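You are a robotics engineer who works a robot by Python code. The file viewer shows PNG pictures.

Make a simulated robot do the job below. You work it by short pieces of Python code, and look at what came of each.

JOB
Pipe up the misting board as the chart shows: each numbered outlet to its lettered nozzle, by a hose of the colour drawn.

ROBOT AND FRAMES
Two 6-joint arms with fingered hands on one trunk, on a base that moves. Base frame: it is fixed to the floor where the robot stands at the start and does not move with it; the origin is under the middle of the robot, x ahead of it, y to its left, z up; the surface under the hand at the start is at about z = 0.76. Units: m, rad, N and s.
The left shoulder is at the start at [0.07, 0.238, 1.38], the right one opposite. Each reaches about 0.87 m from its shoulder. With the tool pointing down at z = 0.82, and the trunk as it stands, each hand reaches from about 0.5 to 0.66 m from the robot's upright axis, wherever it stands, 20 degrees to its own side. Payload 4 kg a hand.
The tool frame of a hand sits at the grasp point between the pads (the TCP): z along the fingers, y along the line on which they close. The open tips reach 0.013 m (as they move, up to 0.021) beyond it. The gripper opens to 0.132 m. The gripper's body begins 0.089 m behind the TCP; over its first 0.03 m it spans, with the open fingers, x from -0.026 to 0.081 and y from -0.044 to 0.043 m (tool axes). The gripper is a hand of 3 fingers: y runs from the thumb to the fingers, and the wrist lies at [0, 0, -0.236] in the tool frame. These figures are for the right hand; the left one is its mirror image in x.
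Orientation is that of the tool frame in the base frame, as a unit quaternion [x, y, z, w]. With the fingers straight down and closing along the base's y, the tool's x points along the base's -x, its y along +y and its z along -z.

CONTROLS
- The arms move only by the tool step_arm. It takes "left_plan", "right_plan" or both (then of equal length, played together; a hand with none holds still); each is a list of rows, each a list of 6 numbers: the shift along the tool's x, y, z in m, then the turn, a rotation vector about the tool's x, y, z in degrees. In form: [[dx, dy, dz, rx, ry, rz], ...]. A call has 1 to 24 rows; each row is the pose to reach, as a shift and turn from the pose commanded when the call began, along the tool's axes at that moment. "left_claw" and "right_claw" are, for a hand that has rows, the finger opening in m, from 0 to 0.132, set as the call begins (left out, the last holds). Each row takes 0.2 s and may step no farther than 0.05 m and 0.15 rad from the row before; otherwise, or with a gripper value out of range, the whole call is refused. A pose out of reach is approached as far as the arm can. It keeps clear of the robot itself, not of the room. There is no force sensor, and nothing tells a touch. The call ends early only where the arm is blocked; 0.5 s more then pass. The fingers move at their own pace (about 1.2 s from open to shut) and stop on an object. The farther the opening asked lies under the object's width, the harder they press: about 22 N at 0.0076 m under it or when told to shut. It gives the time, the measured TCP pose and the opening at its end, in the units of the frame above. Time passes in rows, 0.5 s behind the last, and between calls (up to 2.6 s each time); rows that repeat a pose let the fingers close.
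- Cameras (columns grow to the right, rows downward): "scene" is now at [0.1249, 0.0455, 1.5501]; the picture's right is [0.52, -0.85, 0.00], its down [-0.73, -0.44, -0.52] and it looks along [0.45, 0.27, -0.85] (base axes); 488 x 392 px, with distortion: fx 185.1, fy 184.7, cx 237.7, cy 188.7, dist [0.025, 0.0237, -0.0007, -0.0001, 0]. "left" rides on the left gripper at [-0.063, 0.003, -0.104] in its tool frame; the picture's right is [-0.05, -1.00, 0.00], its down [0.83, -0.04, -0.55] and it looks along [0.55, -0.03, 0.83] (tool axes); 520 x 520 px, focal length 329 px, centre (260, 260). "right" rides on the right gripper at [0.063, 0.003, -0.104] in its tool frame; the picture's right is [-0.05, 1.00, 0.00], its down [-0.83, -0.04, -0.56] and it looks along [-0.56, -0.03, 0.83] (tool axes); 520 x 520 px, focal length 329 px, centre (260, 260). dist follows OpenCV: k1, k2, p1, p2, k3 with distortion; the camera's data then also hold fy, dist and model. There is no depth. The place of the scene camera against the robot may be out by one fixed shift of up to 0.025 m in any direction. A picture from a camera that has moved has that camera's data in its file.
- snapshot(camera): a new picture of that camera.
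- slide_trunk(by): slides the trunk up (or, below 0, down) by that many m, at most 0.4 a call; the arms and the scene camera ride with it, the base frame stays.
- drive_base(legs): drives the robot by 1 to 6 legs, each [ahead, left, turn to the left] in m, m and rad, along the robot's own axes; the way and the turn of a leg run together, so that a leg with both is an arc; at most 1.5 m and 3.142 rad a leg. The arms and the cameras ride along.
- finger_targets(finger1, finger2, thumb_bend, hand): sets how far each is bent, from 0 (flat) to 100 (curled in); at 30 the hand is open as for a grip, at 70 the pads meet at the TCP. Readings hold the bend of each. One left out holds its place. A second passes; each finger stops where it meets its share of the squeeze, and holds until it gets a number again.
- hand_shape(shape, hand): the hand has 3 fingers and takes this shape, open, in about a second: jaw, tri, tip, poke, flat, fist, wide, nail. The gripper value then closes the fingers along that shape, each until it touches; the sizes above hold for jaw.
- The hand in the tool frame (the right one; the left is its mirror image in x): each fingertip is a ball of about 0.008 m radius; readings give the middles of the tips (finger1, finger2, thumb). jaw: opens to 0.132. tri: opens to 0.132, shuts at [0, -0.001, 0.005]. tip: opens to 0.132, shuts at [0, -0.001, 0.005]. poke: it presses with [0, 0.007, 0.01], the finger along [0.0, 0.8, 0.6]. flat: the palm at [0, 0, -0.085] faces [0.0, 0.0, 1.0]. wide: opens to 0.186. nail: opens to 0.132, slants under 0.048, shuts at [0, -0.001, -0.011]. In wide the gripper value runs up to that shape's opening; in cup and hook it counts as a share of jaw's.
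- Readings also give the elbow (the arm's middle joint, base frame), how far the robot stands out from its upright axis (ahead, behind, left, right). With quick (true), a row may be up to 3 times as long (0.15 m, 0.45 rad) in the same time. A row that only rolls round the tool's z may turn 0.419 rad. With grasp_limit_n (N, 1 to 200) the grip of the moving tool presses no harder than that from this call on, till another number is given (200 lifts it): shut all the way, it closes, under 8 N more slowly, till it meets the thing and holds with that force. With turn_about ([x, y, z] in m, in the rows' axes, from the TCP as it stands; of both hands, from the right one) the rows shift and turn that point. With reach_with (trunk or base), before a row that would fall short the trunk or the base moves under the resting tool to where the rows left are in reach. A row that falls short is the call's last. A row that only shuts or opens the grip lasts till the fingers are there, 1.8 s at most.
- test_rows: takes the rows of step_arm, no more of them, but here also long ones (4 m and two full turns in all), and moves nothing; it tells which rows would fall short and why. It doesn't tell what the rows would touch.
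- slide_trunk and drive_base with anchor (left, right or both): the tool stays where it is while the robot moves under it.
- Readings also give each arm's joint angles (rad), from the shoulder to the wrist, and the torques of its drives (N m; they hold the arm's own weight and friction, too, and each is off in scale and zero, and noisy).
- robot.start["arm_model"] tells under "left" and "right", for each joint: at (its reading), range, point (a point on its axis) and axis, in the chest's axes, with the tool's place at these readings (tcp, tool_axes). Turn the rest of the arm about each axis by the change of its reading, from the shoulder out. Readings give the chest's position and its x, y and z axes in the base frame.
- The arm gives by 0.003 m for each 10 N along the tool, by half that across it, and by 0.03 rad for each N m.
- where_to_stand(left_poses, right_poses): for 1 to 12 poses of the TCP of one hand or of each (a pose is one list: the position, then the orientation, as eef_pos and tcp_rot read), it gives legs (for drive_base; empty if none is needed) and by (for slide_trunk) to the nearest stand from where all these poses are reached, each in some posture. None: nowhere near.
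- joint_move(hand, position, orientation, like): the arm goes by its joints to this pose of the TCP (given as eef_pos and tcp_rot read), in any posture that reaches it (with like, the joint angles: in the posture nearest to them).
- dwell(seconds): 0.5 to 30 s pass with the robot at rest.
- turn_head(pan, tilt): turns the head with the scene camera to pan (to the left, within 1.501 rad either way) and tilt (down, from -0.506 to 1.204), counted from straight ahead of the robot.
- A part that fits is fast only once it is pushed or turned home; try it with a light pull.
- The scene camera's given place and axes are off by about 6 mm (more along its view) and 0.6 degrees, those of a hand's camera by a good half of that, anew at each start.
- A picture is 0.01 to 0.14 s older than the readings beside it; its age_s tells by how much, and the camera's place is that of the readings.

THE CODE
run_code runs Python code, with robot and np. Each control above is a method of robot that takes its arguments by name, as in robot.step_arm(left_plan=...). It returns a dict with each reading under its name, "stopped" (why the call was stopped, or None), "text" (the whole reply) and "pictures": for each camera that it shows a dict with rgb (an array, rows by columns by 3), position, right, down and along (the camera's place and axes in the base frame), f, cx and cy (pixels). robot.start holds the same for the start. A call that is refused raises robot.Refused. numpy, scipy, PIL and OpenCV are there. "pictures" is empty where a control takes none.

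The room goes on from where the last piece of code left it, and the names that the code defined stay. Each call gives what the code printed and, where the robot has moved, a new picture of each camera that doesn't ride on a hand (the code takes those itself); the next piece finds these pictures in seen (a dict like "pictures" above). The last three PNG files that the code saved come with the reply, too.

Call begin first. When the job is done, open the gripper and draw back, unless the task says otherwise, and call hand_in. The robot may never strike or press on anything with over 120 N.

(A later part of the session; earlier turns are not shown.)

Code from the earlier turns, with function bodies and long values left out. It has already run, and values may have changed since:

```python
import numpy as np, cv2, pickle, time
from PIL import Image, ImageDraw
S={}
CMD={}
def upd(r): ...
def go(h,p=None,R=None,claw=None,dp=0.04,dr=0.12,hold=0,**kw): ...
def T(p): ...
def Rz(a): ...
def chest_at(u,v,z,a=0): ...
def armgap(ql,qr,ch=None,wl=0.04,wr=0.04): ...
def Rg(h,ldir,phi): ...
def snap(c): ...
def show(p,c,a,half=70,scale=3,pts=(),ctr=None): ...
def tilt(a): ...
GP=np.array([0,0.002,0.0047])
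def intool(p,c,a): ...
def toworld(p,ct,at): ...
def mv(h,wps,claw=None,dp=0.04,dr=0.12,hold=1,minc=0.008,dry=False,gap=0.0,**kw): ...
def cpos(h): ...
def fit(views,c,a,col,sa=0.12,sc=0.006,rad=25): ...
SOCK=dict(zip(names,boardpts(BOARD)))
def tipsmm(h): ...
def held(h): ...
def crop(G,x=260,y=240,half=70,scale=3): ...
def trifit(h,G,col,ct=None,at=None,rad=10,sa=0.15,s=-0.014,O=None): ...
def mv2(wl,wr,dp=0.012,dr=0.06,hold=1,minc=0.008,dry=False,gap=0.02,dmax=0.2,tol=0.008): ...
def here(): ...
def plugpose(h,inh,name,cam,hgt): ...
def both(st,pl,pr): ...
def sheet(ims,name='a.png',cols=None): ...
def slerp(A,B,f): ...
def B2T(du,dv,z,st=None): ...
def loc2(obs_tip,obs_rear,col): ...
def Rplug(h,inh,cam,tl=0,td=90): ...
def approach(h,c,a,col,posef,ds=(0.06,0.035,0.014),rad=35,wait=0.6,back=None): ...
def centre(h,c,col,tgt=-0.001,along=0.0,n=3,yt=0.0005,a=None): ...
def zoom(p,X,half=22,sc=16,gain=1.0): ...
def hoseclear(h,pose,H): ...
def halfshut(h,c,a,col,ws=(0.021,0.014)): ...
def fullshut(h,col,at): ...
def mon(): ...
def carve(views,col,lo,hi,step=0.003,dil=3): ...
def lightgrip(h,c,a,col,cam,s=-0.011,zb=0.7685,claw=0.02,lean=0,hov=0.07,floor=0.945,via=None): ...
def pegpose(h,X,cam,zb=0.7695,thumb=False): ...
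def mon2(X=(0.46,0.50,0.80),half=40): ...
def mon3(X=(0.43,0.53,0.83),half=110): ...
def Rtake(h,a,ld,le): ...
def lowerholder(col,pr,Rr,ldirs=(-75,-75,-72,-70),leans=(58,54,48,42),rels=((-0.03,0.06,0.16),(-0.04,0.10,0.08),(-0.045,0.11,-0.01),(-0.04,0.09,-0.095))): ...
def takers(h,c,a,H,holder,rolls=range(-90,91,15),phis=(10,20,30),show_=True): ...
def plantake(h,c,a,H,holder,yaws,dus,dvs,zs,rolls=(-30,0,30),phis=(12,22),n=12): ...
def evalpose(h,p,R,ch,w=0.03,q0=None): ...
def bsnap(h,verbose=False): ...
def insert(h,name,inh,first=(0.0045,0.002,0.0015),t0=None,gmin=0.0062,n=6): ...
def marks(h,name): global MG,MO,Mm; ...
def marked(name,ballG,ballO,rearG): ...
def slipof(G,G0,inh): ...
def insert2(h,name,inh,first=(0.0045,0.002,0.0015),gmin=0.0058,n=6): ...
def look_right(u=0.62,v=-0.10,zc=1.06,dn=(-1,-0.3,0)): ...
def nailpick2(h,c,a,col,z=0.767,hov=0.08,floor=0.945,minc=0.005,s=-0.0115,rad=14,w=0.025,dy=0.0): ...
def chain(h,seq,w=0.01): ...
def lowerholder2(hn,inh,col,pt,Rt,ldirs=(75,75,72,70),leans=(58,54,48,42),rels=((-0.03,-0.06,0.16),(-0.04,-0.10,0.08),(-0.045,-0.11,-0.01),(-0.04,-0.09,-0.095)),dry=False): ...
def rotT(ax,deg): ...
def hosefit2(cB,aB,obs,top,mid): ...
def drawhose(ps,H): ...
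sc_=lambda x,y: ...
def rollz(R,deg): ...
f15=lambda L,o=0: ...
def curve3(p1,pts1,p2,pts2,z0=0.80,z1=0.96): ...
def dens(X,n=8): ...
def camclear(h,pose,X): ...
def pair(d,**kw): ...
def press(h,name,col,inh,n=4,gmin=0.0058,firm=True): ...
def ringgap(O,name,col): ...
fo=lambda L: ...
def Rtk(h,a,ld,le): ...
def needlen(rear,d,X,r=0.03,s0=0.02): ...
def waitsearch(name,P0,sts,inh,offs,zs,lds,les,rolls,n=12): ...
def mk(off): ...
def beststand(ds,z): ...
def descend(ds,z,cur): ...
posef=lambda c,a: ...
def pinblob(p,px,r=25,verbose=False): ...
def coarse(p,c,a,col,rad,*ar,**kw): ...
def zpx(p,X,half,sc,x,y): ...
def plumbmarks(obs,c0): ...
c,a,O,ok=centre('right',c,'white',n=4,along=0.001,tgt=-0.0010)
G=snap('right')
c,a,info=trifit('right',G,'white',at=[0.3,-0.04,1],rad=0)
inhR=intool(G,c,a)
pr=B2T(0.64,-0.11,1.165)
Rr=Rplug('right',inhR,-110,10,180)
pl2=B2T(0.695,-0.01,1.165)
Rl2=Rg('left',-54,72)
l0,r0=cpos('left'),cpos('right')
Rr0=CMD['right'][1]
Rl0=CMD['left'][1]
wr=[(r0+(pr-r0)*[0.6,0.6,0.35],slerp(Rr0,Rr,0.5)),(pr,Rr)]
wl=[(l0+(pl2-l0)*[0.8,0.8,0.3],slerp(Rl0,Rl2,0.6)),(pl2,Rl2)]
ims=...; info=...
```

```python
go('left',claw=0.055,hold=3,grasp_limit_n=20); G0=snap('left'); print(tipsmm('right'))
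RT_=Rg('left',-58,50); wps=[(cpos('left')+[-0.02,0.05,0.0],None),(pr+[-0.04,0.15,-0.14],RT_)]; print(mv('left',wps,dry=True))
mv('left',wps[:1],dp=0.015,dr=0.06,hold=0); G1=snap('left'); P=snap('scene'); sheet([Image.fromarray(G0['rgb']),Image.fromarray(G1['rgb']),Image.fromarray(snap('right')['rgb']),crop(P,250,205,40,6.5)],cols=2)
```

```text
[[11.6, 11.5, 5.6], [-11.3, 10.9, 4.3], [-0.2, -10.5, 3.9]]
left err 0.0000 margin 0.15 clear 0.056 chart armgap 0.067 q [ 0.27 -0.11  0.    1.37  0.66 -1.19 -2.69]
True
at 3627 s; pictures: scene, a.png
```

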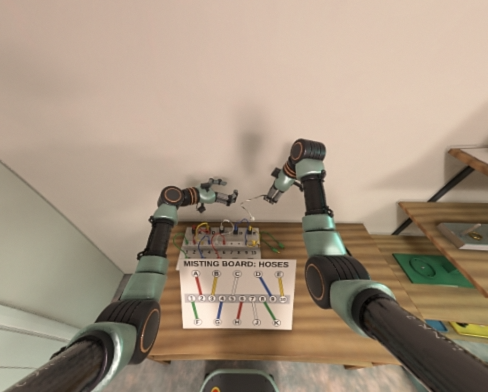

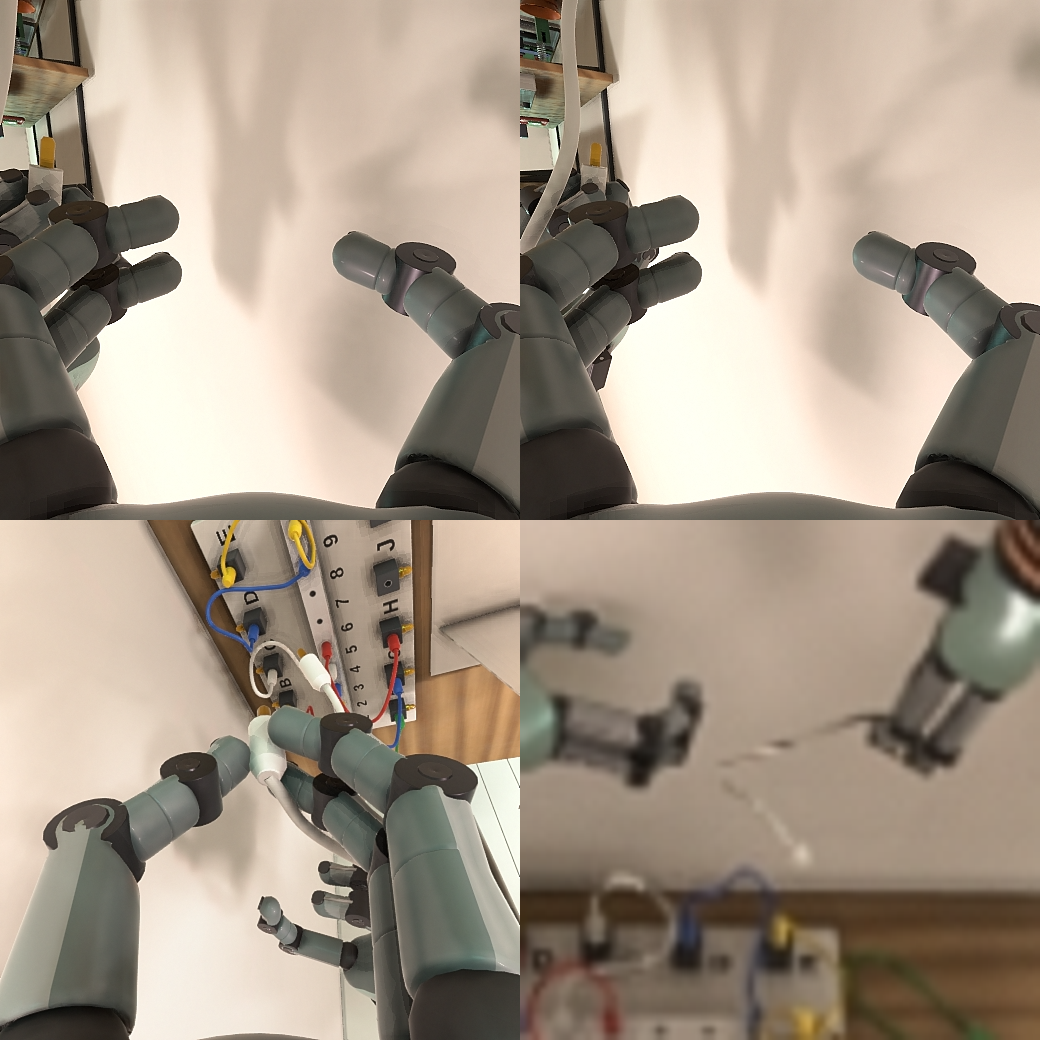

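```python
mv('left',[(pr+[-0.04,0.16,-0.14],RT_)],dp=0.015,dr=0.06,hold=0)
upd(robot.hand_shape(shape='jaw',hand='left')); go('left',claw=0.05,hold=2); upd(robot.dwell(seconds=2.5))
GL=snap('left'); GR=snap('right'); P=snap('scene'); print(trifit('right',GR,'white',*inhR,rad=0)[2],tipsmm('right')); sheet([Image.fromarray(GL['rgb']).resize((780,780)),Image.fromarray(GR['rgb']).resize((780,780)),crop(P,250,205,39,10)],cols=2)
```

```text
{'n': [38], 'med': 0.25, 'score': 30.7, 's': -0.0168, 'ct': array([ 4.2,  3. , 20.7]), 'at': array([ 0.254, -0.03 ,  0.967])} [[11.6, 11.5, 5.6], [-11.3, 10.9, 4.3], [-0.2, -10.5, 3.9]]
at 3636 s; pictures: scene, a.png
```

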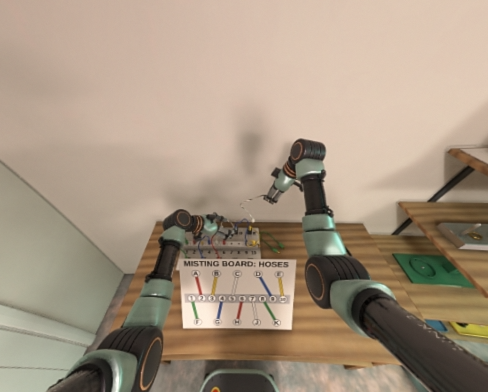

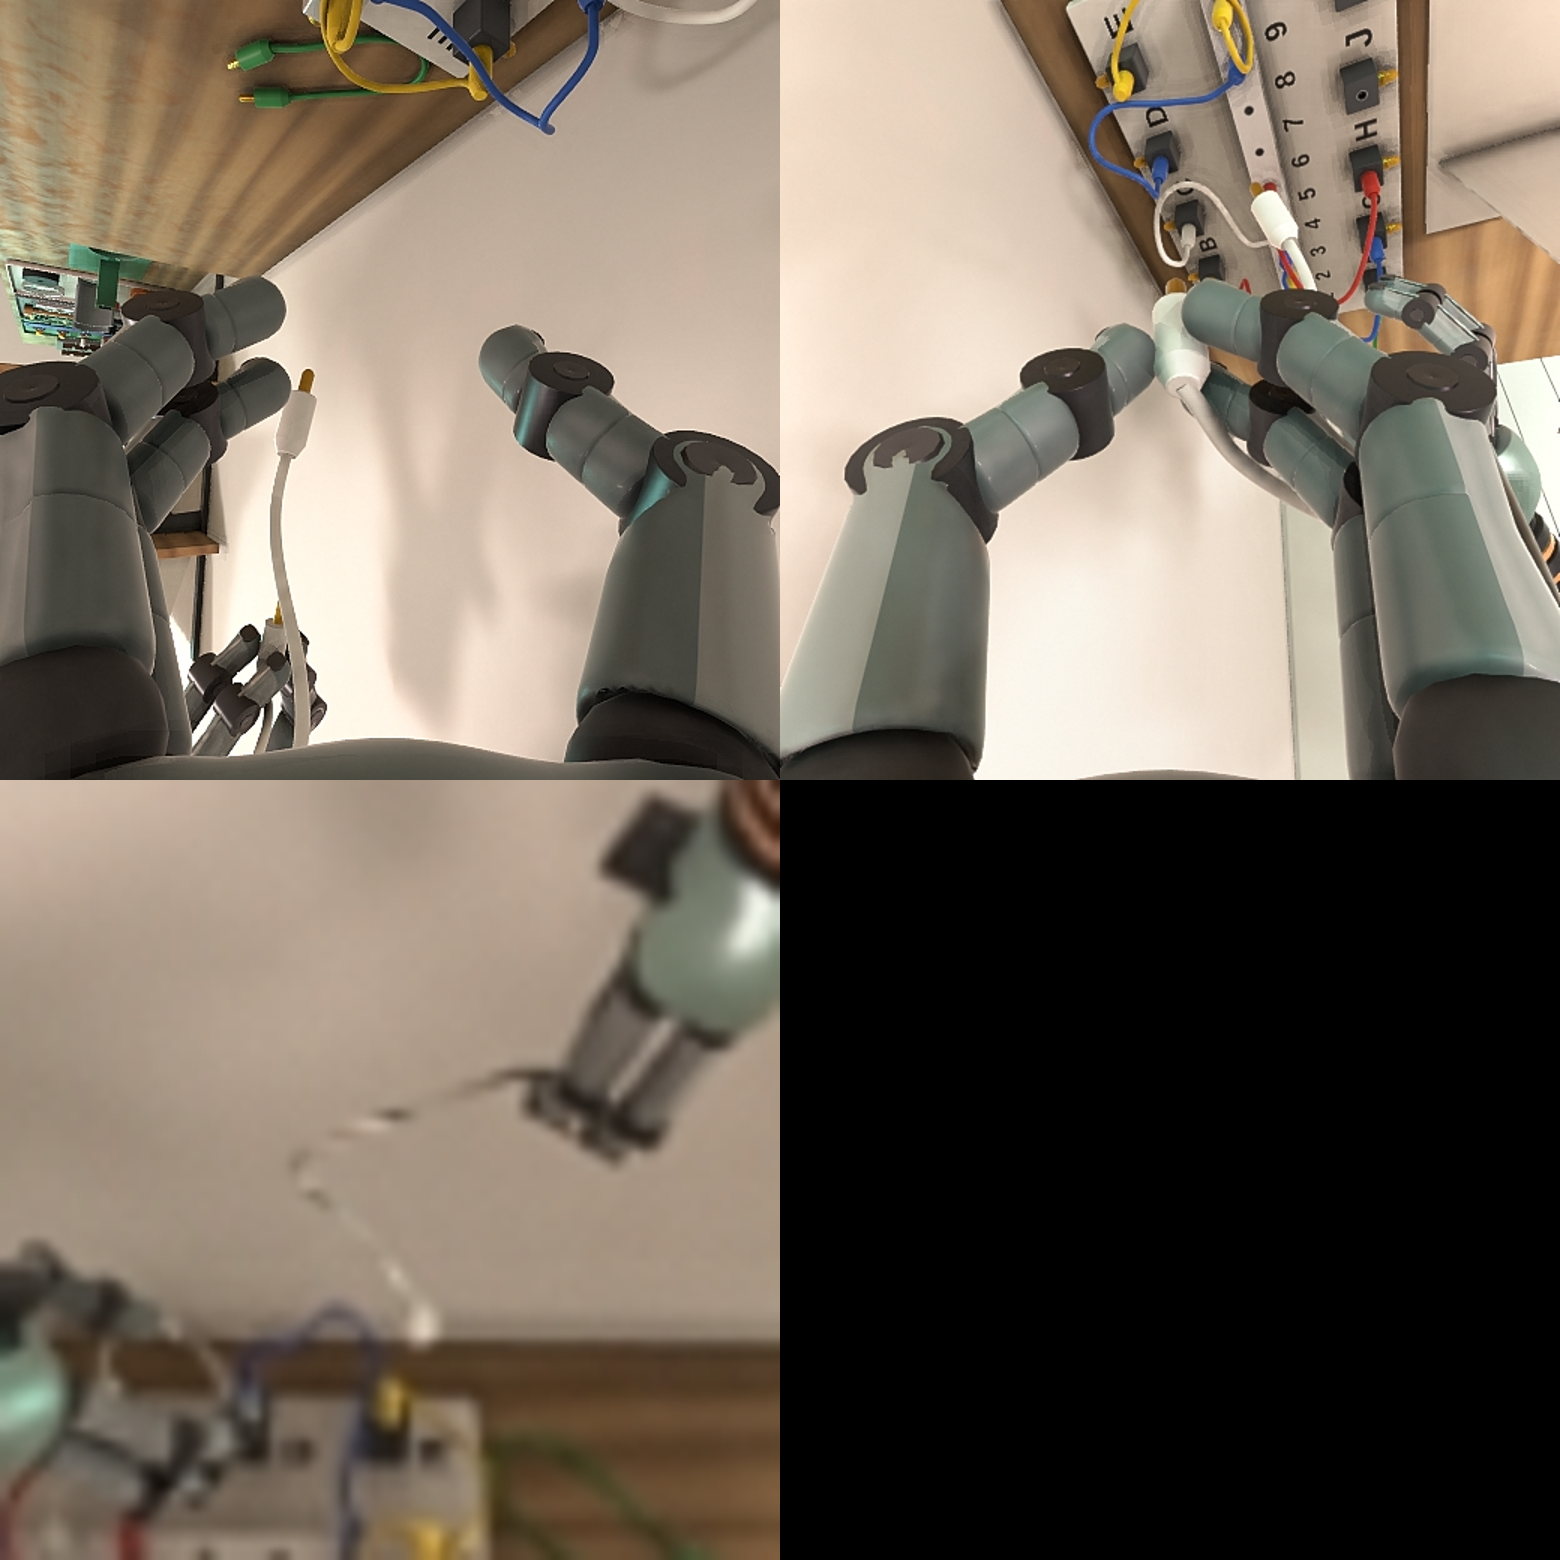

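```python
s=1/1.5; inhR=intool(GR,*trifit('right',GR,'white',*inhR,rad=0)[:2]); cA,aA=toworld(GR,*inhR); top=cA-0.028*aA
cB,aB,i=loc2([(GL,309*s,369*s),(GR,(1255-780)*s,183*s)],[(GL,289*s,455*s),(GR,(1287-780)*s,238*s)],'white'); print(cB,cB-pr,aB,tilt(aB),i['score'])
sc=lambda x,y:(211+x/10-0.5,166+(y-780)/10-0.5)
HB=hosefit2(cB,aB,[(GL,[(280*s,490*s),(276*s,530*s),(283*s,590*s),(296*s,650*s),(301*s,720*s),(265*s,740*s)]),(GR,[(520*s,270*s),(562*s,425*s),(420*s,415*s),(460*s,465*s),(515*s,502*s)]),(P,[sc(398,1280),sc(350,1230),sc(312,1195),sc(298,1160),sc(370,1125),sc(450,1095),sc(530,1075)])],top,[pr+[0.0,0.08,-0.08],pr+[-0.03,0.13,-0.02],pr+[-0.03,0.04,0.03]])
print((HB[::3]-pr).round(3)); sheet(drawhose([GL,GR],HB)+[show(GL,cB,aB,50,5),show(GR,cB,aB,50,5)],cols=2)
for ld in (-20,-35,-50,-60,-70,-80):
    print(ld,[(le,round(float(hoseclear('left',(cB-0.014*aB-T(Rtk('left',aB,ld,le)@GP),Rtk('left',aB,ld,le)),HB))*1000)) for le in (18,25,32,40)])
```

```text
[0.6846 0.1072 1.027 ] [-0.0152  0.0575 -0.138 ] [ 0.3044 -0.2198 -0.9268] (np.float64(22.1), np.float64(-36.0)) 93.7
hose res [1.  1.  1.3 4.3 0.4 1.4 0.9 2.4 1.8 1.4 0.1 2.  2.5 0.7 2.9 2.7 3.8 5.5] len 0.24168712330563683
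[[-0.024  0.064 -0.112]
 [-0.026  0.067 -0.088]
 [-0.023  0.069 -0.071]
 [-0.022  0.072 -0.057]
 [-0.025  0.079 -0.043]
 [-0.031  0.088 -0.031]
 [-0.037  0.098 -0.019]
 [-0.04   0.105 -0.009]
 [-0.037  0.106 -0.002]
 [-0.026  0.096  0.003]
 [-0.012  0.074  0.005]
 [-0.002  0.036  0.005]]
-20 [(18, 9), (25, 9), (32, 8), (40, 7)]
-35 [(18, 9), (25, 9), (32, 8), (40, 7)]
-50 [(18, 4), (25, 9), (32, 8), (40, 7)]
-60 [(18, 1), (25, 9), (32, 8), (40, 7)]
-70 [(18, -3), (25, 9), (32, 8), (40, 7)]
-80 [(18, -3), (25, 8), (32, 8), (40, 7)]
at 3636 s; pictures: a.png
```

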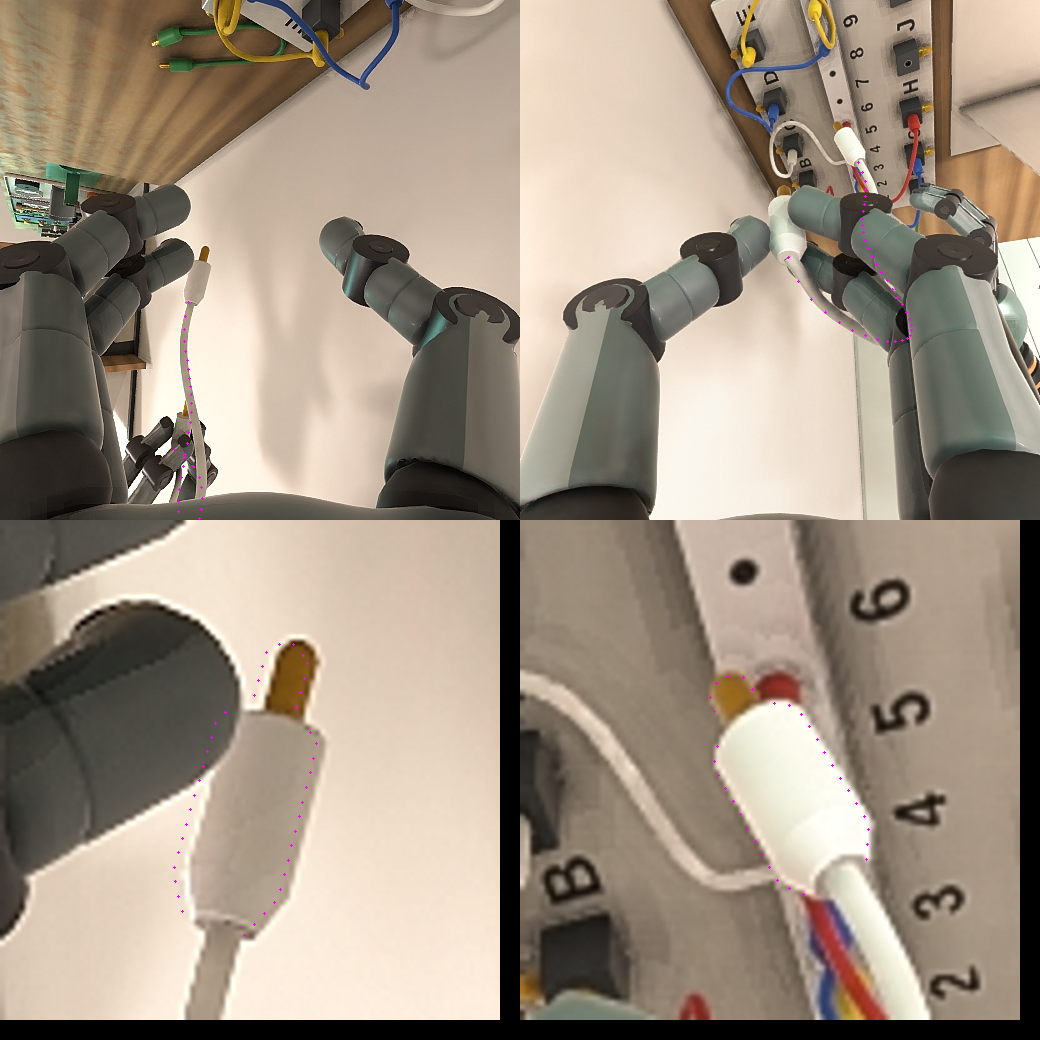

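```python
ch=chest_at(*here()[:3],np.radians(here()[3])); rel_=cB-pr; Rr=CMD['right'][1]; print(T(Rr[:,2]),T(Rr[:,0]))
for du in (0.64,0.665,0.69):
  for z in (1.165,1.21):
    for dv in (-0.11,-0.08,-0.05):
      p2=B2T(du,dv,z); r=evalpose('right',p2,Rr,ch,0.01); H=None if r is None else round(float(r[1]),2)
      Tk=[]
      for ld,le in ((-35,28),(-50,28),(-62,30),(-72,30)):
        R=Rtk('left',aB,ld,le); r2=evalpose('left',p2+rel_-0.014*aB-T(R@GP),R,ch,0.03); Tk.append(None if r2 is None or r is None else (round(float(r2[1]),2),round(float(r2[2]),3),round(float(armgap(r2[0],r[0],ch,0.04,0.01)),3)))
      print((du,dv,z),H,Tk)
```

```text
[ 0.2075  0.305  -0.9295] [-0.278  -0.8926 -0.355 ]
(0.64, -0.11, 1.165) 0.19 [None, (-0.12, 0.065, 0.094), (-0.06, 0.082, 0.101), (-0.01, 0.087, 0.098)]
(0.64, -0.08, 1.165) 0.16 [(-0.13, 0.048, 0.082), (-0.06, 0.065, 0.094), (0.0, 0.082, 0.101), (0.05, 0.088, 0.098)]
(0.64, -0.05, 1.165) 0.09 [(-0.06, 0.048, 0.082), (0.01, 0.066, 0.094), (0.07, 0.082, 0.101), (0.04, 0.088, 0.098)]
(0.64, -0.11, 1.21) 0.09 [None, None, (-0.09, 0.107, 0.101), (-0.04, 0.109, 0.098)]
(0.64, -0.08, 1.21) 0.11 [None, (-0.09, 0.095, 0.094), (-0.02, 0.107, 0.101), (0.03, 0.109, 0.098)]
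(0.64, -0.05, 1.21) 0.1 [(-0.1, 0.082, 0.082), (-0.02, 0.095, 0.094), (0.05, 0.107, 0.101), (0.1, 0.109, 0.098)]
(0.665, -0.11, 1.165) 0.26 [None, (-0.08, 0.088, 0.094), (-0.01, 0.105, 0.101), (0.04, 0.111, 0.098)]
(0.665, -0.08, 1.165) 0.2 [(-0.1, 0.069, 0.082), (-0.02, 0.088, 0.094), (0.04, 0.105, 0.101), (0.03, 0.112, 0.098)]
(0.665, -0.05, 1.165) 0.14 [(-0.03, 0.069, 0.082), (0.04, 0.088, 0.094), (0.1, 0.105, 0.101), (0.02, 0.112, 0.098)]
(0.665, -0.11, 1.21) 0.16 [None, (-0.12, 0.112, 0.094), (-0.04, 0.126, 0.101), (0.01, 0.13, 0.098)]
(0.665, -0.08, 1.21) 0.18 [(-0.14, 0.097, 0.082), (-0.05, 0.112, 0.094), (0.02, 0.126, 0.101), (0.07, 0.13, 0.098)]
(0.665, -0.05, 1.21) 0.14 [(-0.06, 0.097, 0.082), (0.02, 0.112, 0.094), (0.09, 0.126, 0.101), (0.11, 0.13, 0.098)]
(0.69, -0.11, 1.165) 0.28 [(-0.11, 0.092, 0.082), (-0.03, 0.111, 0.094), (0.04, 0.117, 0.101), (0.02, 0.11, 0.098)]
(0.69, -0.08, 1.165) 0.23 [(-0.06, 0.092, 0.082), (0.02, 0.111, 0.094), (0.09, 0.117, 0.101), (0.01, 0.11, 0.098)]
(0.69, -0.05, 1.165) 0.17 [(0.0, 0.092, 0.082), (0.08, 0.111, 0.094), (0.14, 0.117, 0.101), None]
(0.69, -0.11, 1.21) 0.24 [None, (-0.06, 0.121, 0.094), (0.01, 0.117, 0.101), (0.06, 0.11, 0.098)]
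(0.69, -0.08, 1.21) 0.23 [(-0.09, 0.115, 0.082), (-0.0, 0.121, 0.094), (0.07, 0.117, 0.101), (0.1, 0.11, 0.098)]
(0.69, -0.05, 1.21) 0.17 [(-0.02, 0.115, 0.082), (0.06, 0.121, 0.094), (0.13, 0.117, 0.101), (0.09, 0.11, 0.098)]
at 3636 s; pictures: none, as the robot has not moved
```

```python
pr=B2T(0.70,-0.045,1.195); cc=pr+rel_; RT_=Rtk('left',aB,-64,28); g=cc-0.014*aB-T(RT_@GP); cam=-T(RT_[:,0]); back=cam*0.6-T(RT_[:,2])*0.8; print(back)
both(tuple(np.round(here(),3).tolist()),(g,RT_),(pr,Rr))
wl=[(cpos('left')+[0.01,0.03,0.03],slerp(CMD['left'][1],RT_,0.5)),(g+0.085*back,RT_)]
if mv('left',wl,dry=True):
    mv('left',wl,dp=0.015,dr=0.08,hold=0,claw=0.04)
    mv('right',[(pr,Rr)],dp=0.004,dr=0.03,hold=2); upd(robot.dwell(seconds=3.0))
    GL=snap('left'); GR=snap('right'); print(trifit('right',GR,'white',*inhR,rad=0)[2]); PINTRACK=True; c,_=coarse(GL,cc,aB,'white',20); c,a,info=fit([GL],c,aB,'white',rad=0,sa=0.15,sc=0.01); print(c-pr,tilt(a),info['score'])
    mv('left',[(cpos('left')+[0.015,0.0,0.025],None)],dp=0.015,hold=3); upd(robot.dwell(seconds=0.8)); GL2=snap('left')
    cB,aB,info=fit([GL,GL2],c,a,'white',rad=0,sa=0.3,sc=0.02); print(cB,cB-pr,aB,tilt(aB),info['score'])
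    sheet([Image.fromarray(GR['rgb']),Image.fromarray(GL['rgb']),Image.fromarray(GL2['rgb']),show(GL,cB,aB,52,5),show(GL2,cB,aB,52,5),crop(snap('scene'),240,200,40,6.5)],cols=3)
```

```text
[-0.4788  0.8729  0.0939]
(0.06, 0.162, 1.483, -0.172) True L ([0.54, -0.16, 0.0, 1.12, 0.54, -1.13, -2.79], 0.16, 0.109, 'wall') R ([1.0, -0.23, 0.0, 0.89, 0.15, -1.63, -2.62], 0.18, 0.074, 'wall') gap 0.097 d 0.139
left err 0.0000 margin 0.20 clear 0.067 chart armgap 0.163 q [ 0.38 -0.01  0.    1.42  0.67 -1.27 -2.76]
{'n': [35], 'med': 0.34, 'score': 26.4, 's': -0.0166, 'ct': array([ 4. ,  3. , 20.6]), 'at': array([ 0.24 , -0.019,  0.971])}
[-0.0152  0.0584 -0.1398] (np.float64(20.4), np.float64(-30.0)) 55.7
[0.7459 0.1716 1.0553] [-0.0141  0.0571 -0.1397] [ 0.3043 -0.1698 -0.9373] (np.float64(20.4), np.float64(-29.0)) 104.1
at 3650 s; pictures: scene, a.png
```

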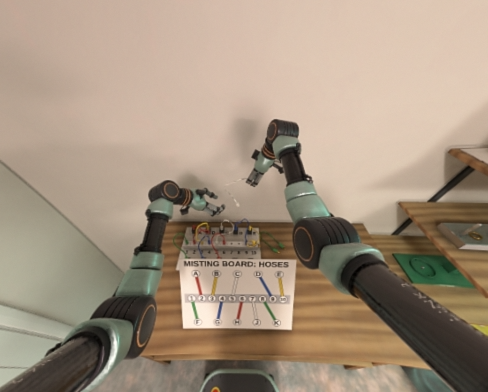

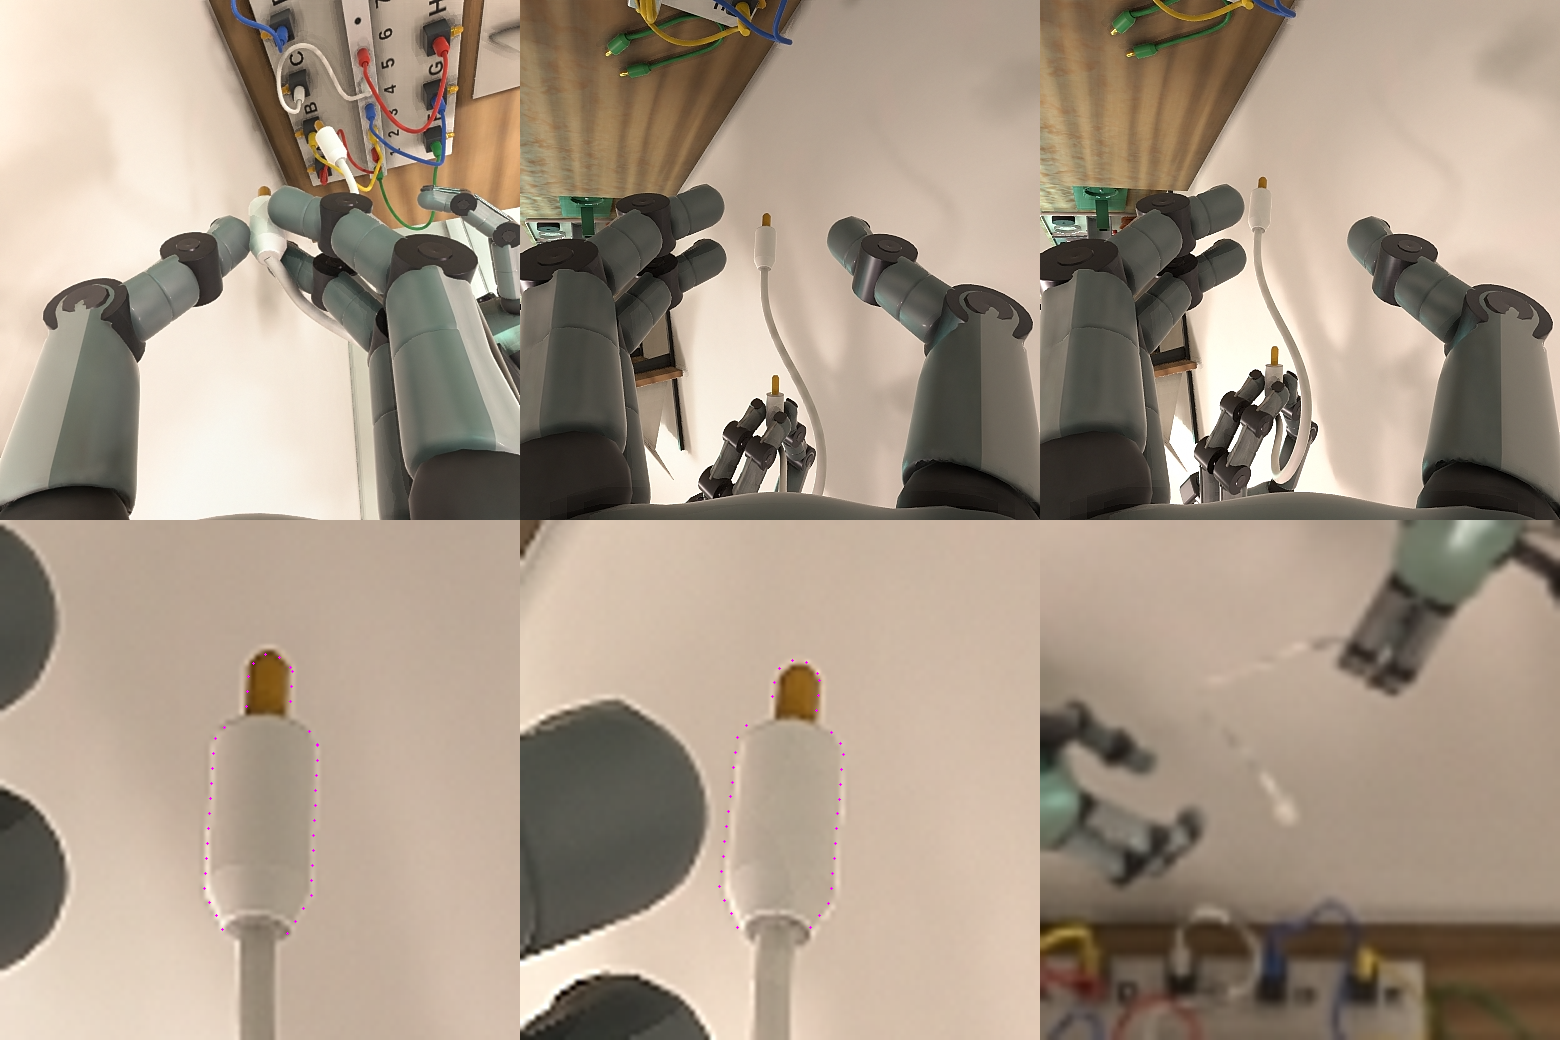

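```python
RT_=Rtk('left',aB,-64,28); posef=lambda c,a:(c-0.014*a-T(RT_@GP),RT_); cam=-T(RT_[:,0]); back=cam*0.6-T(RT_[:,2])*0.8; PLUMB=False; PINTRACK=False
both(tuple(np.round(here(),3).tolist()),posef(cB,aB),(pr,Rr))
c,a,views,ims=approach('left',cB,aB,'white',posef,back=back,ds=(0.055,0.03,0.012),rad=0)
sheet(ims+[Image.fromarray(views[-1]['rgb']).resize((390,390))],cols=4)
```

```text
(0.06, 0.162, 1.483, -0.172) True L ([0.55, -0.18, 0.0, 1.12, 0.46, -1.14, -2.76], 0.13, 0.108, 'wall') R ([1.0, -0.23, 0.0, 0.89, 0.15, -1.63, -2.62], 0.18, 0.074, 'wall') gap 0.091 d 0.139
d 0.055 [0.7452 0.1698 1.0558] [ 0.29 -0.15 -0.94] 58.1 in tool [33.4  1.8 45.5] [-0.49  0.01  0.87]
d 0.03 [0.7456 0.1733 1.0563] [ 0.31 -0.19 -0.93] 72.0 in tool [16.1 -0.  20.6] [-0.45  0.01  0.89]
d 0.012 [0.7446 0.174  1.0575] [ 0.29 -0.17 -0.94] 69.2 in tool [ 6.8 -0.7  8.5] [-0.47  0.01  0.88]
at 3655 s; pictures: scene, a.png
```

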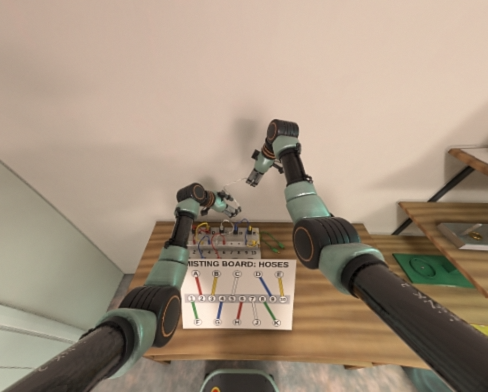

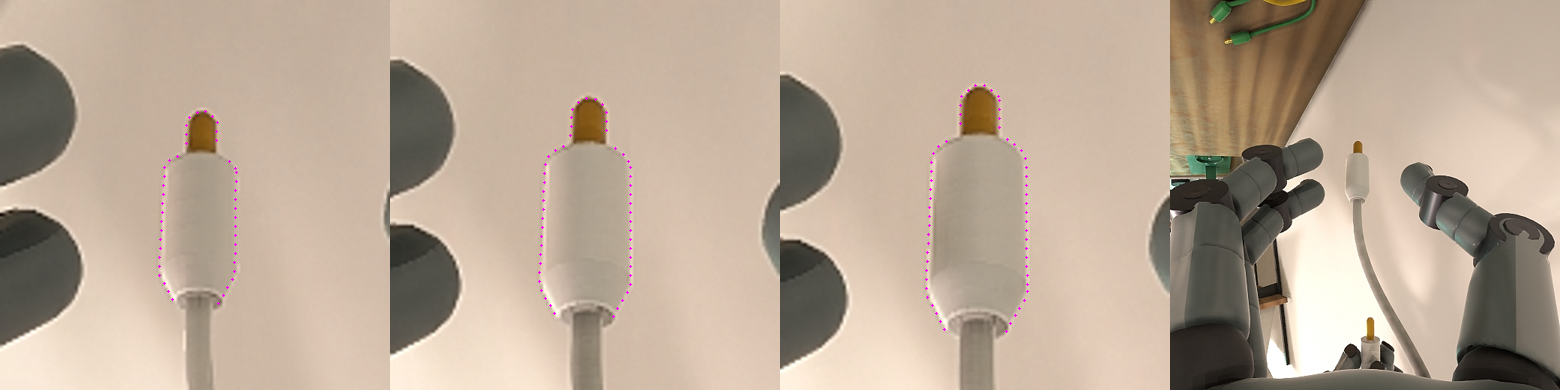

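```python
c,a,O,ok=centre('left',c,'white',n=4,along=-0.0005,tgt=-0.0018,a=a); ims=[show(O,c,a,65,3)]
if ok: ims+=halfshut('left',c,a,'white')
sheet(ims+[Image.fromarray(O['rgb']).resize((390,390))],cols=4); print(tipsmm('right'))
```

```text
[0.7463 0.1711 1.0566] off [ 8.7 -0.6 11.8] across 13.2 along 6.2 [-0.48  0.02  0.88] 71.3
[0.7458 0.1701 1.0545] off [-0.9  0.6  0.2] across -0.6 along 0.6 [-0.48  0.02  0.87] 84.8
[0.7451 0.1709 1.056 ] off [-0.9  1.  -1.4] across -1.4 along -0.7 [-0.49  0.02  0.87] 83.7
0.021 [[-12.6, 19.5, 4.7], [12.5, 17.5, 5.0], [0.3, -18.0, 3.8]] across -3.3 along -2.1 y 0.9 [-0.48  0.02  0.88] 68.4
0.014 [[-12.5, 13.4, 4.2], [12.2, 12.7, 3.9], [-0.3, -13.5, 2.4]] across -2.9 along -2.3 y -1.3 [-0.45 -0.08  0.89] 43.2
[[11.6, 11.5, 5.6], [-11.3, 10.9, 4.3], [-0.2, -10.5, 3.9]]
at 3662 s; pictures: scene, a.png
```

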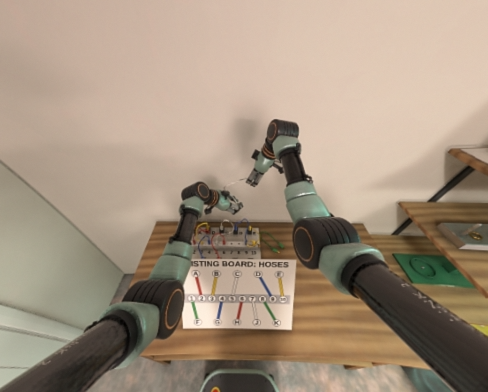

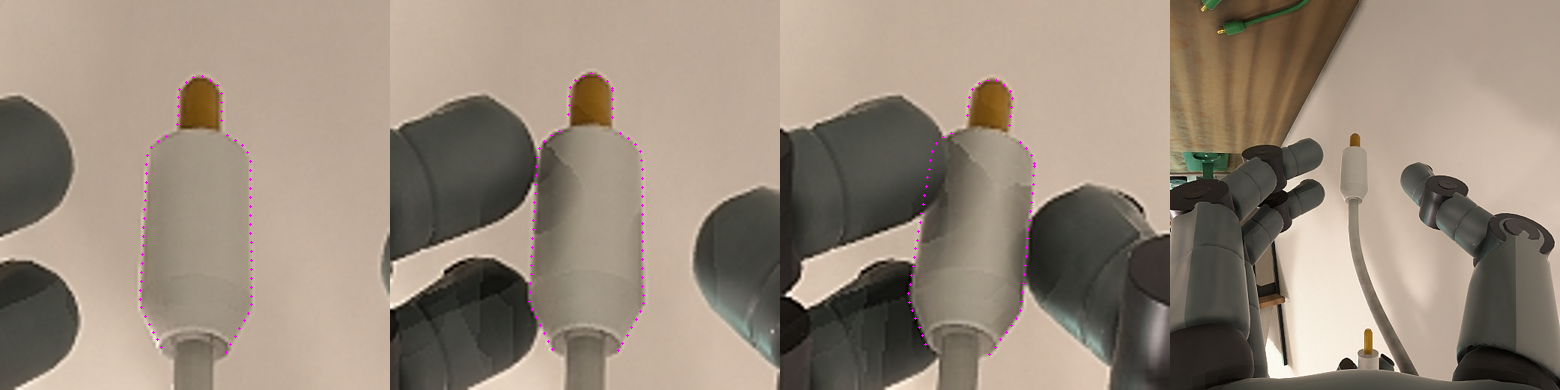

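```python
inhL,ims=fullshut('left','white',[-0.42,-0.06,1]); G=snap('left'); c,a,info=trifit('left',G,'white',at=[-0.42,-0.06,1],rad=0); print(info,held('left')); inhL=intool(G,c,a); sheet(ims+[show(G,c,a,50,4)],cols=3)
GR=snap('right'); c_,a_,info=trifit('right',GR,'white',*inhR,rad=0); inhR=intool(GR,c_,a_); print(info,cpos('left'),cpos('right'),S['right_joint angles'],S['left_joint angles'])
print(SOCK['J'],SOCK['H'])
CAM_=118; PLg=plugpose('left',inhL,'J',CAM_,0.0); print((PLg[0]-0.236*T(PLg[1][:,2])).round(3))
PRw=(SOCK['J']*[1,1,0]+[0.054,-0.106,0.893],Rg('right',88,45)@Rz(45))
for st in ((0.125,0.03,1.474,0),(0.15,0.03,1.474,0),(0.125,0.055,1.474,0),(0.15,0.055,1.48,0),(0.10,0.03,1.474,0)): both(st,PLg,PRw)
```

```text
0.0105 [[-12.5, 13.4, 4.2], [12.6, 10.7, 3.5], [0.6, -12.6, 2.8]] 0.0113
0.0055 [[-12.5, 13.4, 4.2], [12.4, 6.7, 4.2], [-0.1, -10.3, 3.7]] 0.0074
{'n': [36], 'med': 0.53, 'score': 22.5, 's': -0.0108, 'ct': array([-5. , -1. , 13.9]), 'at': array([-0.468, -0.061,  0.882])}
{'n': [35], 'med': 0.19, 'score': 31.4, 's': -0.0141, 'ct': array([-4.8,  0.2, 17.7]), 'at': array([-0.34 , -0.204,  0.918])} 0.0237
{'n': [35], 'med': 0.22, 'score': 29.6, 's': -0.0168, 'ct': array([ 3.9,  3. , 20.8]), 'at': array([ 0.236, -0.013,  0.972])} [0.7422 0.1746 1.071 ] [0.76   0.1145 1.195 ] [0.969, -0.227, 0.0, 0.958, 0.143, -1.667, -2.618] [0.536, -0.192, 0.0, 1.152, 0.45, -1.145, -2.761]
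[0.6162 0.1854 0.8053] [0.6167 0.2617 0.8053]
[0.624 0.282 1.054]
(0.125, 0.03, 1.474, 0) True L ([0.37, 0.03, 0.0, 0.86, 0.45, -1.29, -2.8], 0.2, 0.024, 'chart') R None gap None d 0.133
(0.15, 0.03, 1.474, 0) True L ([0.26, 0.03, 0.0, 1.01, 0.45, -1.33, -2.78], 0.22, 0.021, 'chart') R ([0.49, -0.21, 0.0, 0.66, 0.66, -1.14, -2.51], 0.09, 0.073, 'chart') gap 0.088 d 0.133
(0.125, 0.055, 1.474, 0) True L ([0.37, -0.02, 0.0, 0.86, 0.41, -1.28, -2.78], 0.23, 0.024, 'chart') R ([0.65, -0.15, 0.0, 0.4, 0.76, -1.08, -2.61], 0.19, 0.081, 'chart') gap 0.088 d 0.133
(0.15, 0.055, 1.48, 0) True L ([0.27, -0.02, 0.0, 0.98, 0.41, -1.3, -2.77], 0.23, 0.023, 'chart') R ([0.48, -0.16, 0.0, 0.66, 0.7, -1.16, -2.54], 0.13, 0.071, 'chart') gap 0.088 d 0.133
(0.1, 0.03, 1.474, 0) True L ([0.5, 0.03, 0.0, 0.66, 0.46, -1.22, -2.84], 0.16, 0.029, 'chart') R None gap None d 0.133
at 3665 s; pictures: scene, a.png
```

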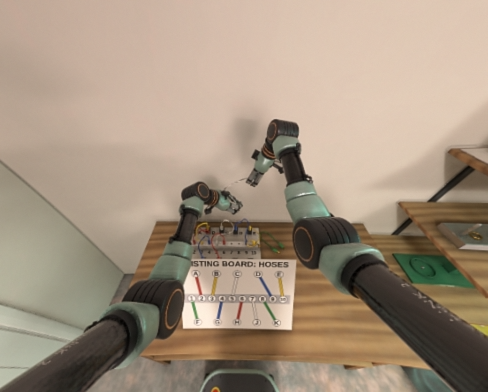

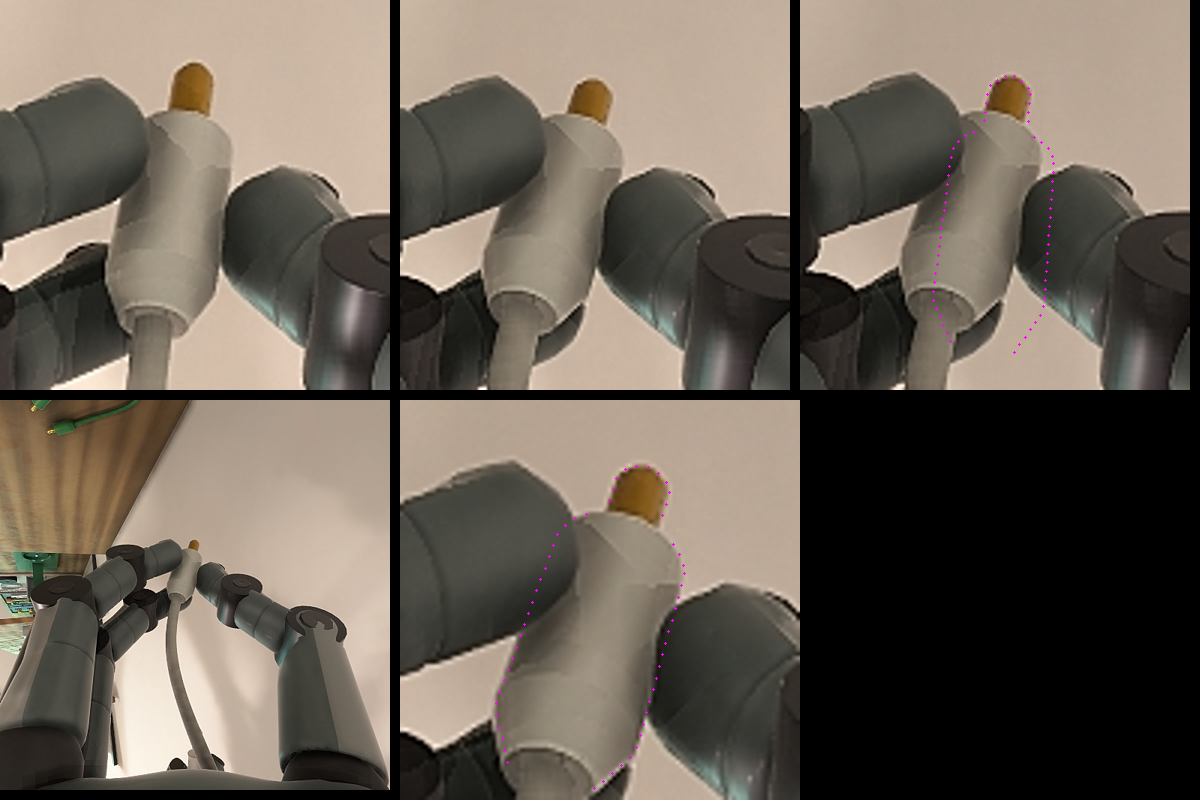

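```python
go('left',claw=0.014,hold=1,grasp_limit_n=20); go('left',claw=0.034,hold=3,grasp_limit_n=20); upd(robot.dwell(seconds=1.0))
c=np.array([0.7451,0.1709,1.056]); a=aB.copy()
c,a,O,ok=centre('left',c,'white',n=4,along=0.0008,tgt=0.0002,a=a); ims=[show(O,c,a,65,3)]
if ok: ims+=halfshut('left',c,a,'white')
sheet(ims+[Image.fromarray(O['rgb']).resize((390,390))],cols=4); print(tipsmm('right'))
```

```text
[0.7451 0.1712 1.0561] off [-1.1  0.9 -1.6] across -1.8 along -0.9 [-0.49  0.02  0.87] 90.9
[0.7472 0.1711 1.0553] off [-0.5  0.2  0.4] across -0.2 along 0.6 [-0.5   0.02  0.87] 85.8
0.021 [[-12.0, 18.3, 4.6], [11.8, 18.5, 5.6], [0.5, -19.5, 4.5]] across -4.6 along -2.8 y -0.1 [-0.46 -0.    0.89] 57.3
0.014 [[-11.8, 14.6, 5.7], [11.7, 12.6, 3.4], [0.4, -13.1, 3.8]] across -2.4 along -1.9 y -1.1 [-0.46 -0.03  0.89] 40.9
[[11.6, 11.5, 5.6], [-11.3, 10.9, 4.3], [-0.2, -10.5, 3.9]]
at 3674 s; pictures: scene, a.png
```

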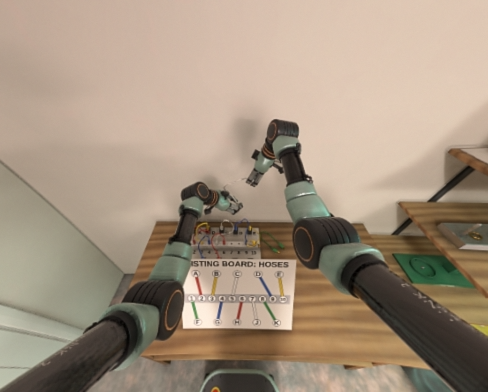

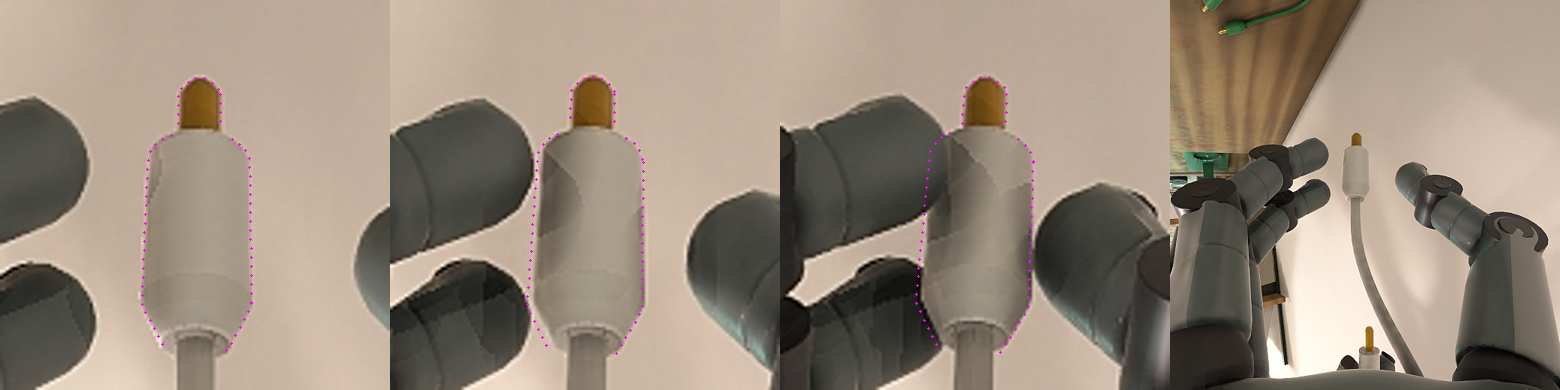

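```python
ims=[]
for w in (0.0105,0.0055):
    go('left',claw=w,hold=2,grasp_limit_n=20); print(w,tipsmm('left'),S['left_width']); ims.append(crop(snap('left'),260,225,65,3))
G=snap('left'); c,a,info=trifit('left',G,'white',at=[-0.36,-0.12,1],rad=0); print(info,held('left')); inhL=intool(G,c,a); GR=snap('right'); sheet(ims+[show(G,c,a,65,3),show(GR,c,a,39,5)],cols=4)
```

```text
0.0105 [[-11.8, 12.5, 4.7], [11.6, 12.2, 4.3], [0.0, -14.7, 5.0]] 0.0099
0.0055 [[-11.5, 11.7, 5.2], [11.2, 10.4, 5.3], [0.3, -10.1, 2.9]] 0.0069
{'n': [33], 'med': 0.16, 'score': 28.4, 's': -0.0134, 'ct': array([-4.2,  1.3, 17.1]), 'at': array([-0.318, -0.092,  0.944])} 0.0218
at 3677 s; pictures: scene, a.png
```

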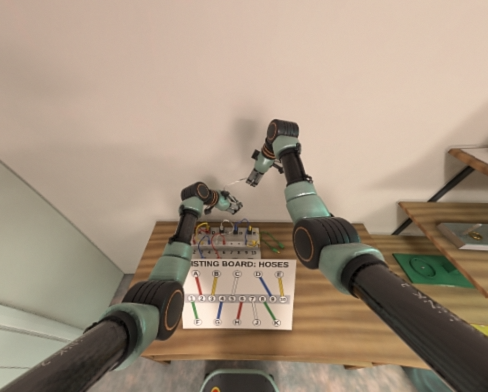

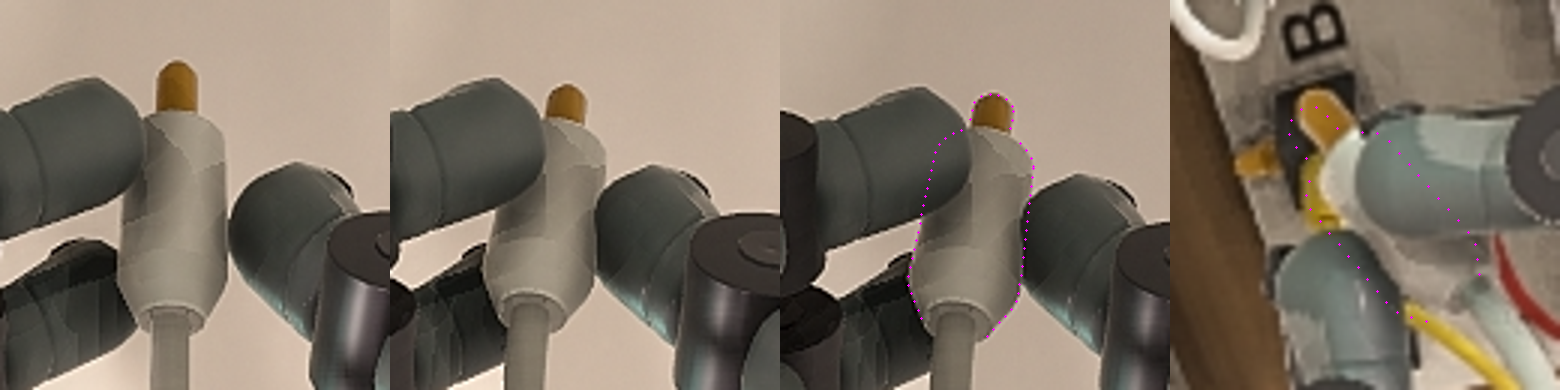

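```python
CAM_=118; PLg=plugpose('left',inhL,'J',CAM_,0.0); print((PLg[0]-0.236*T(PLg[1][:,2])).round(3))
o=waitsearch('J',PLg,[(0.135,0.05,1.477,0),(0.15,0.05,1.48,0)],inhR,[(0.03,-0.10),(0.05,-0.106),(0.03,-0.12),(0.05,-0.12),(0.015,-0.11)],(0.895,0.905,0.915),(80,88,100),(40,45,55),(25,45,65),n=25)
P=snap('scene'); sheet([zoom(P,SOCK['9']+[0,0,0.03],half=30,sc=13),Image.fromarray(GR['rgb']).resize((780,780))])
```

```text
[0.602 0.264 1.059]
4
(0.245, (0.135, 0.05, 1.477, 0), [0.646, 0.085, 0.895], (100, 40, 65), 0.12, 0.081, 0.073, [305.0, 149.0], 0.242)
(0.247, (0.15, 0.05, 1.48, 0), [0.646, 0.085, 0.895], (100, 45, 45), 0.14, 0.08, 0.076, [290.0, 153.0], 0.243)
(0.249, (0.15, 0.05, 1.48, 0), [0.666, 0.079, 0.895], (88, 45, 25), 0.12, 0.07, 0.09, [342.0, 135.0], 0.246)
(0.249, (0.15, 0.05, 1.48, 0), [0.666, 0.079, 0.895], (100, 40, 45), 0.15, 0.099, 0.09, [327.0, 149.0], 0.25)
at 3677 s; pictures: a.png
```

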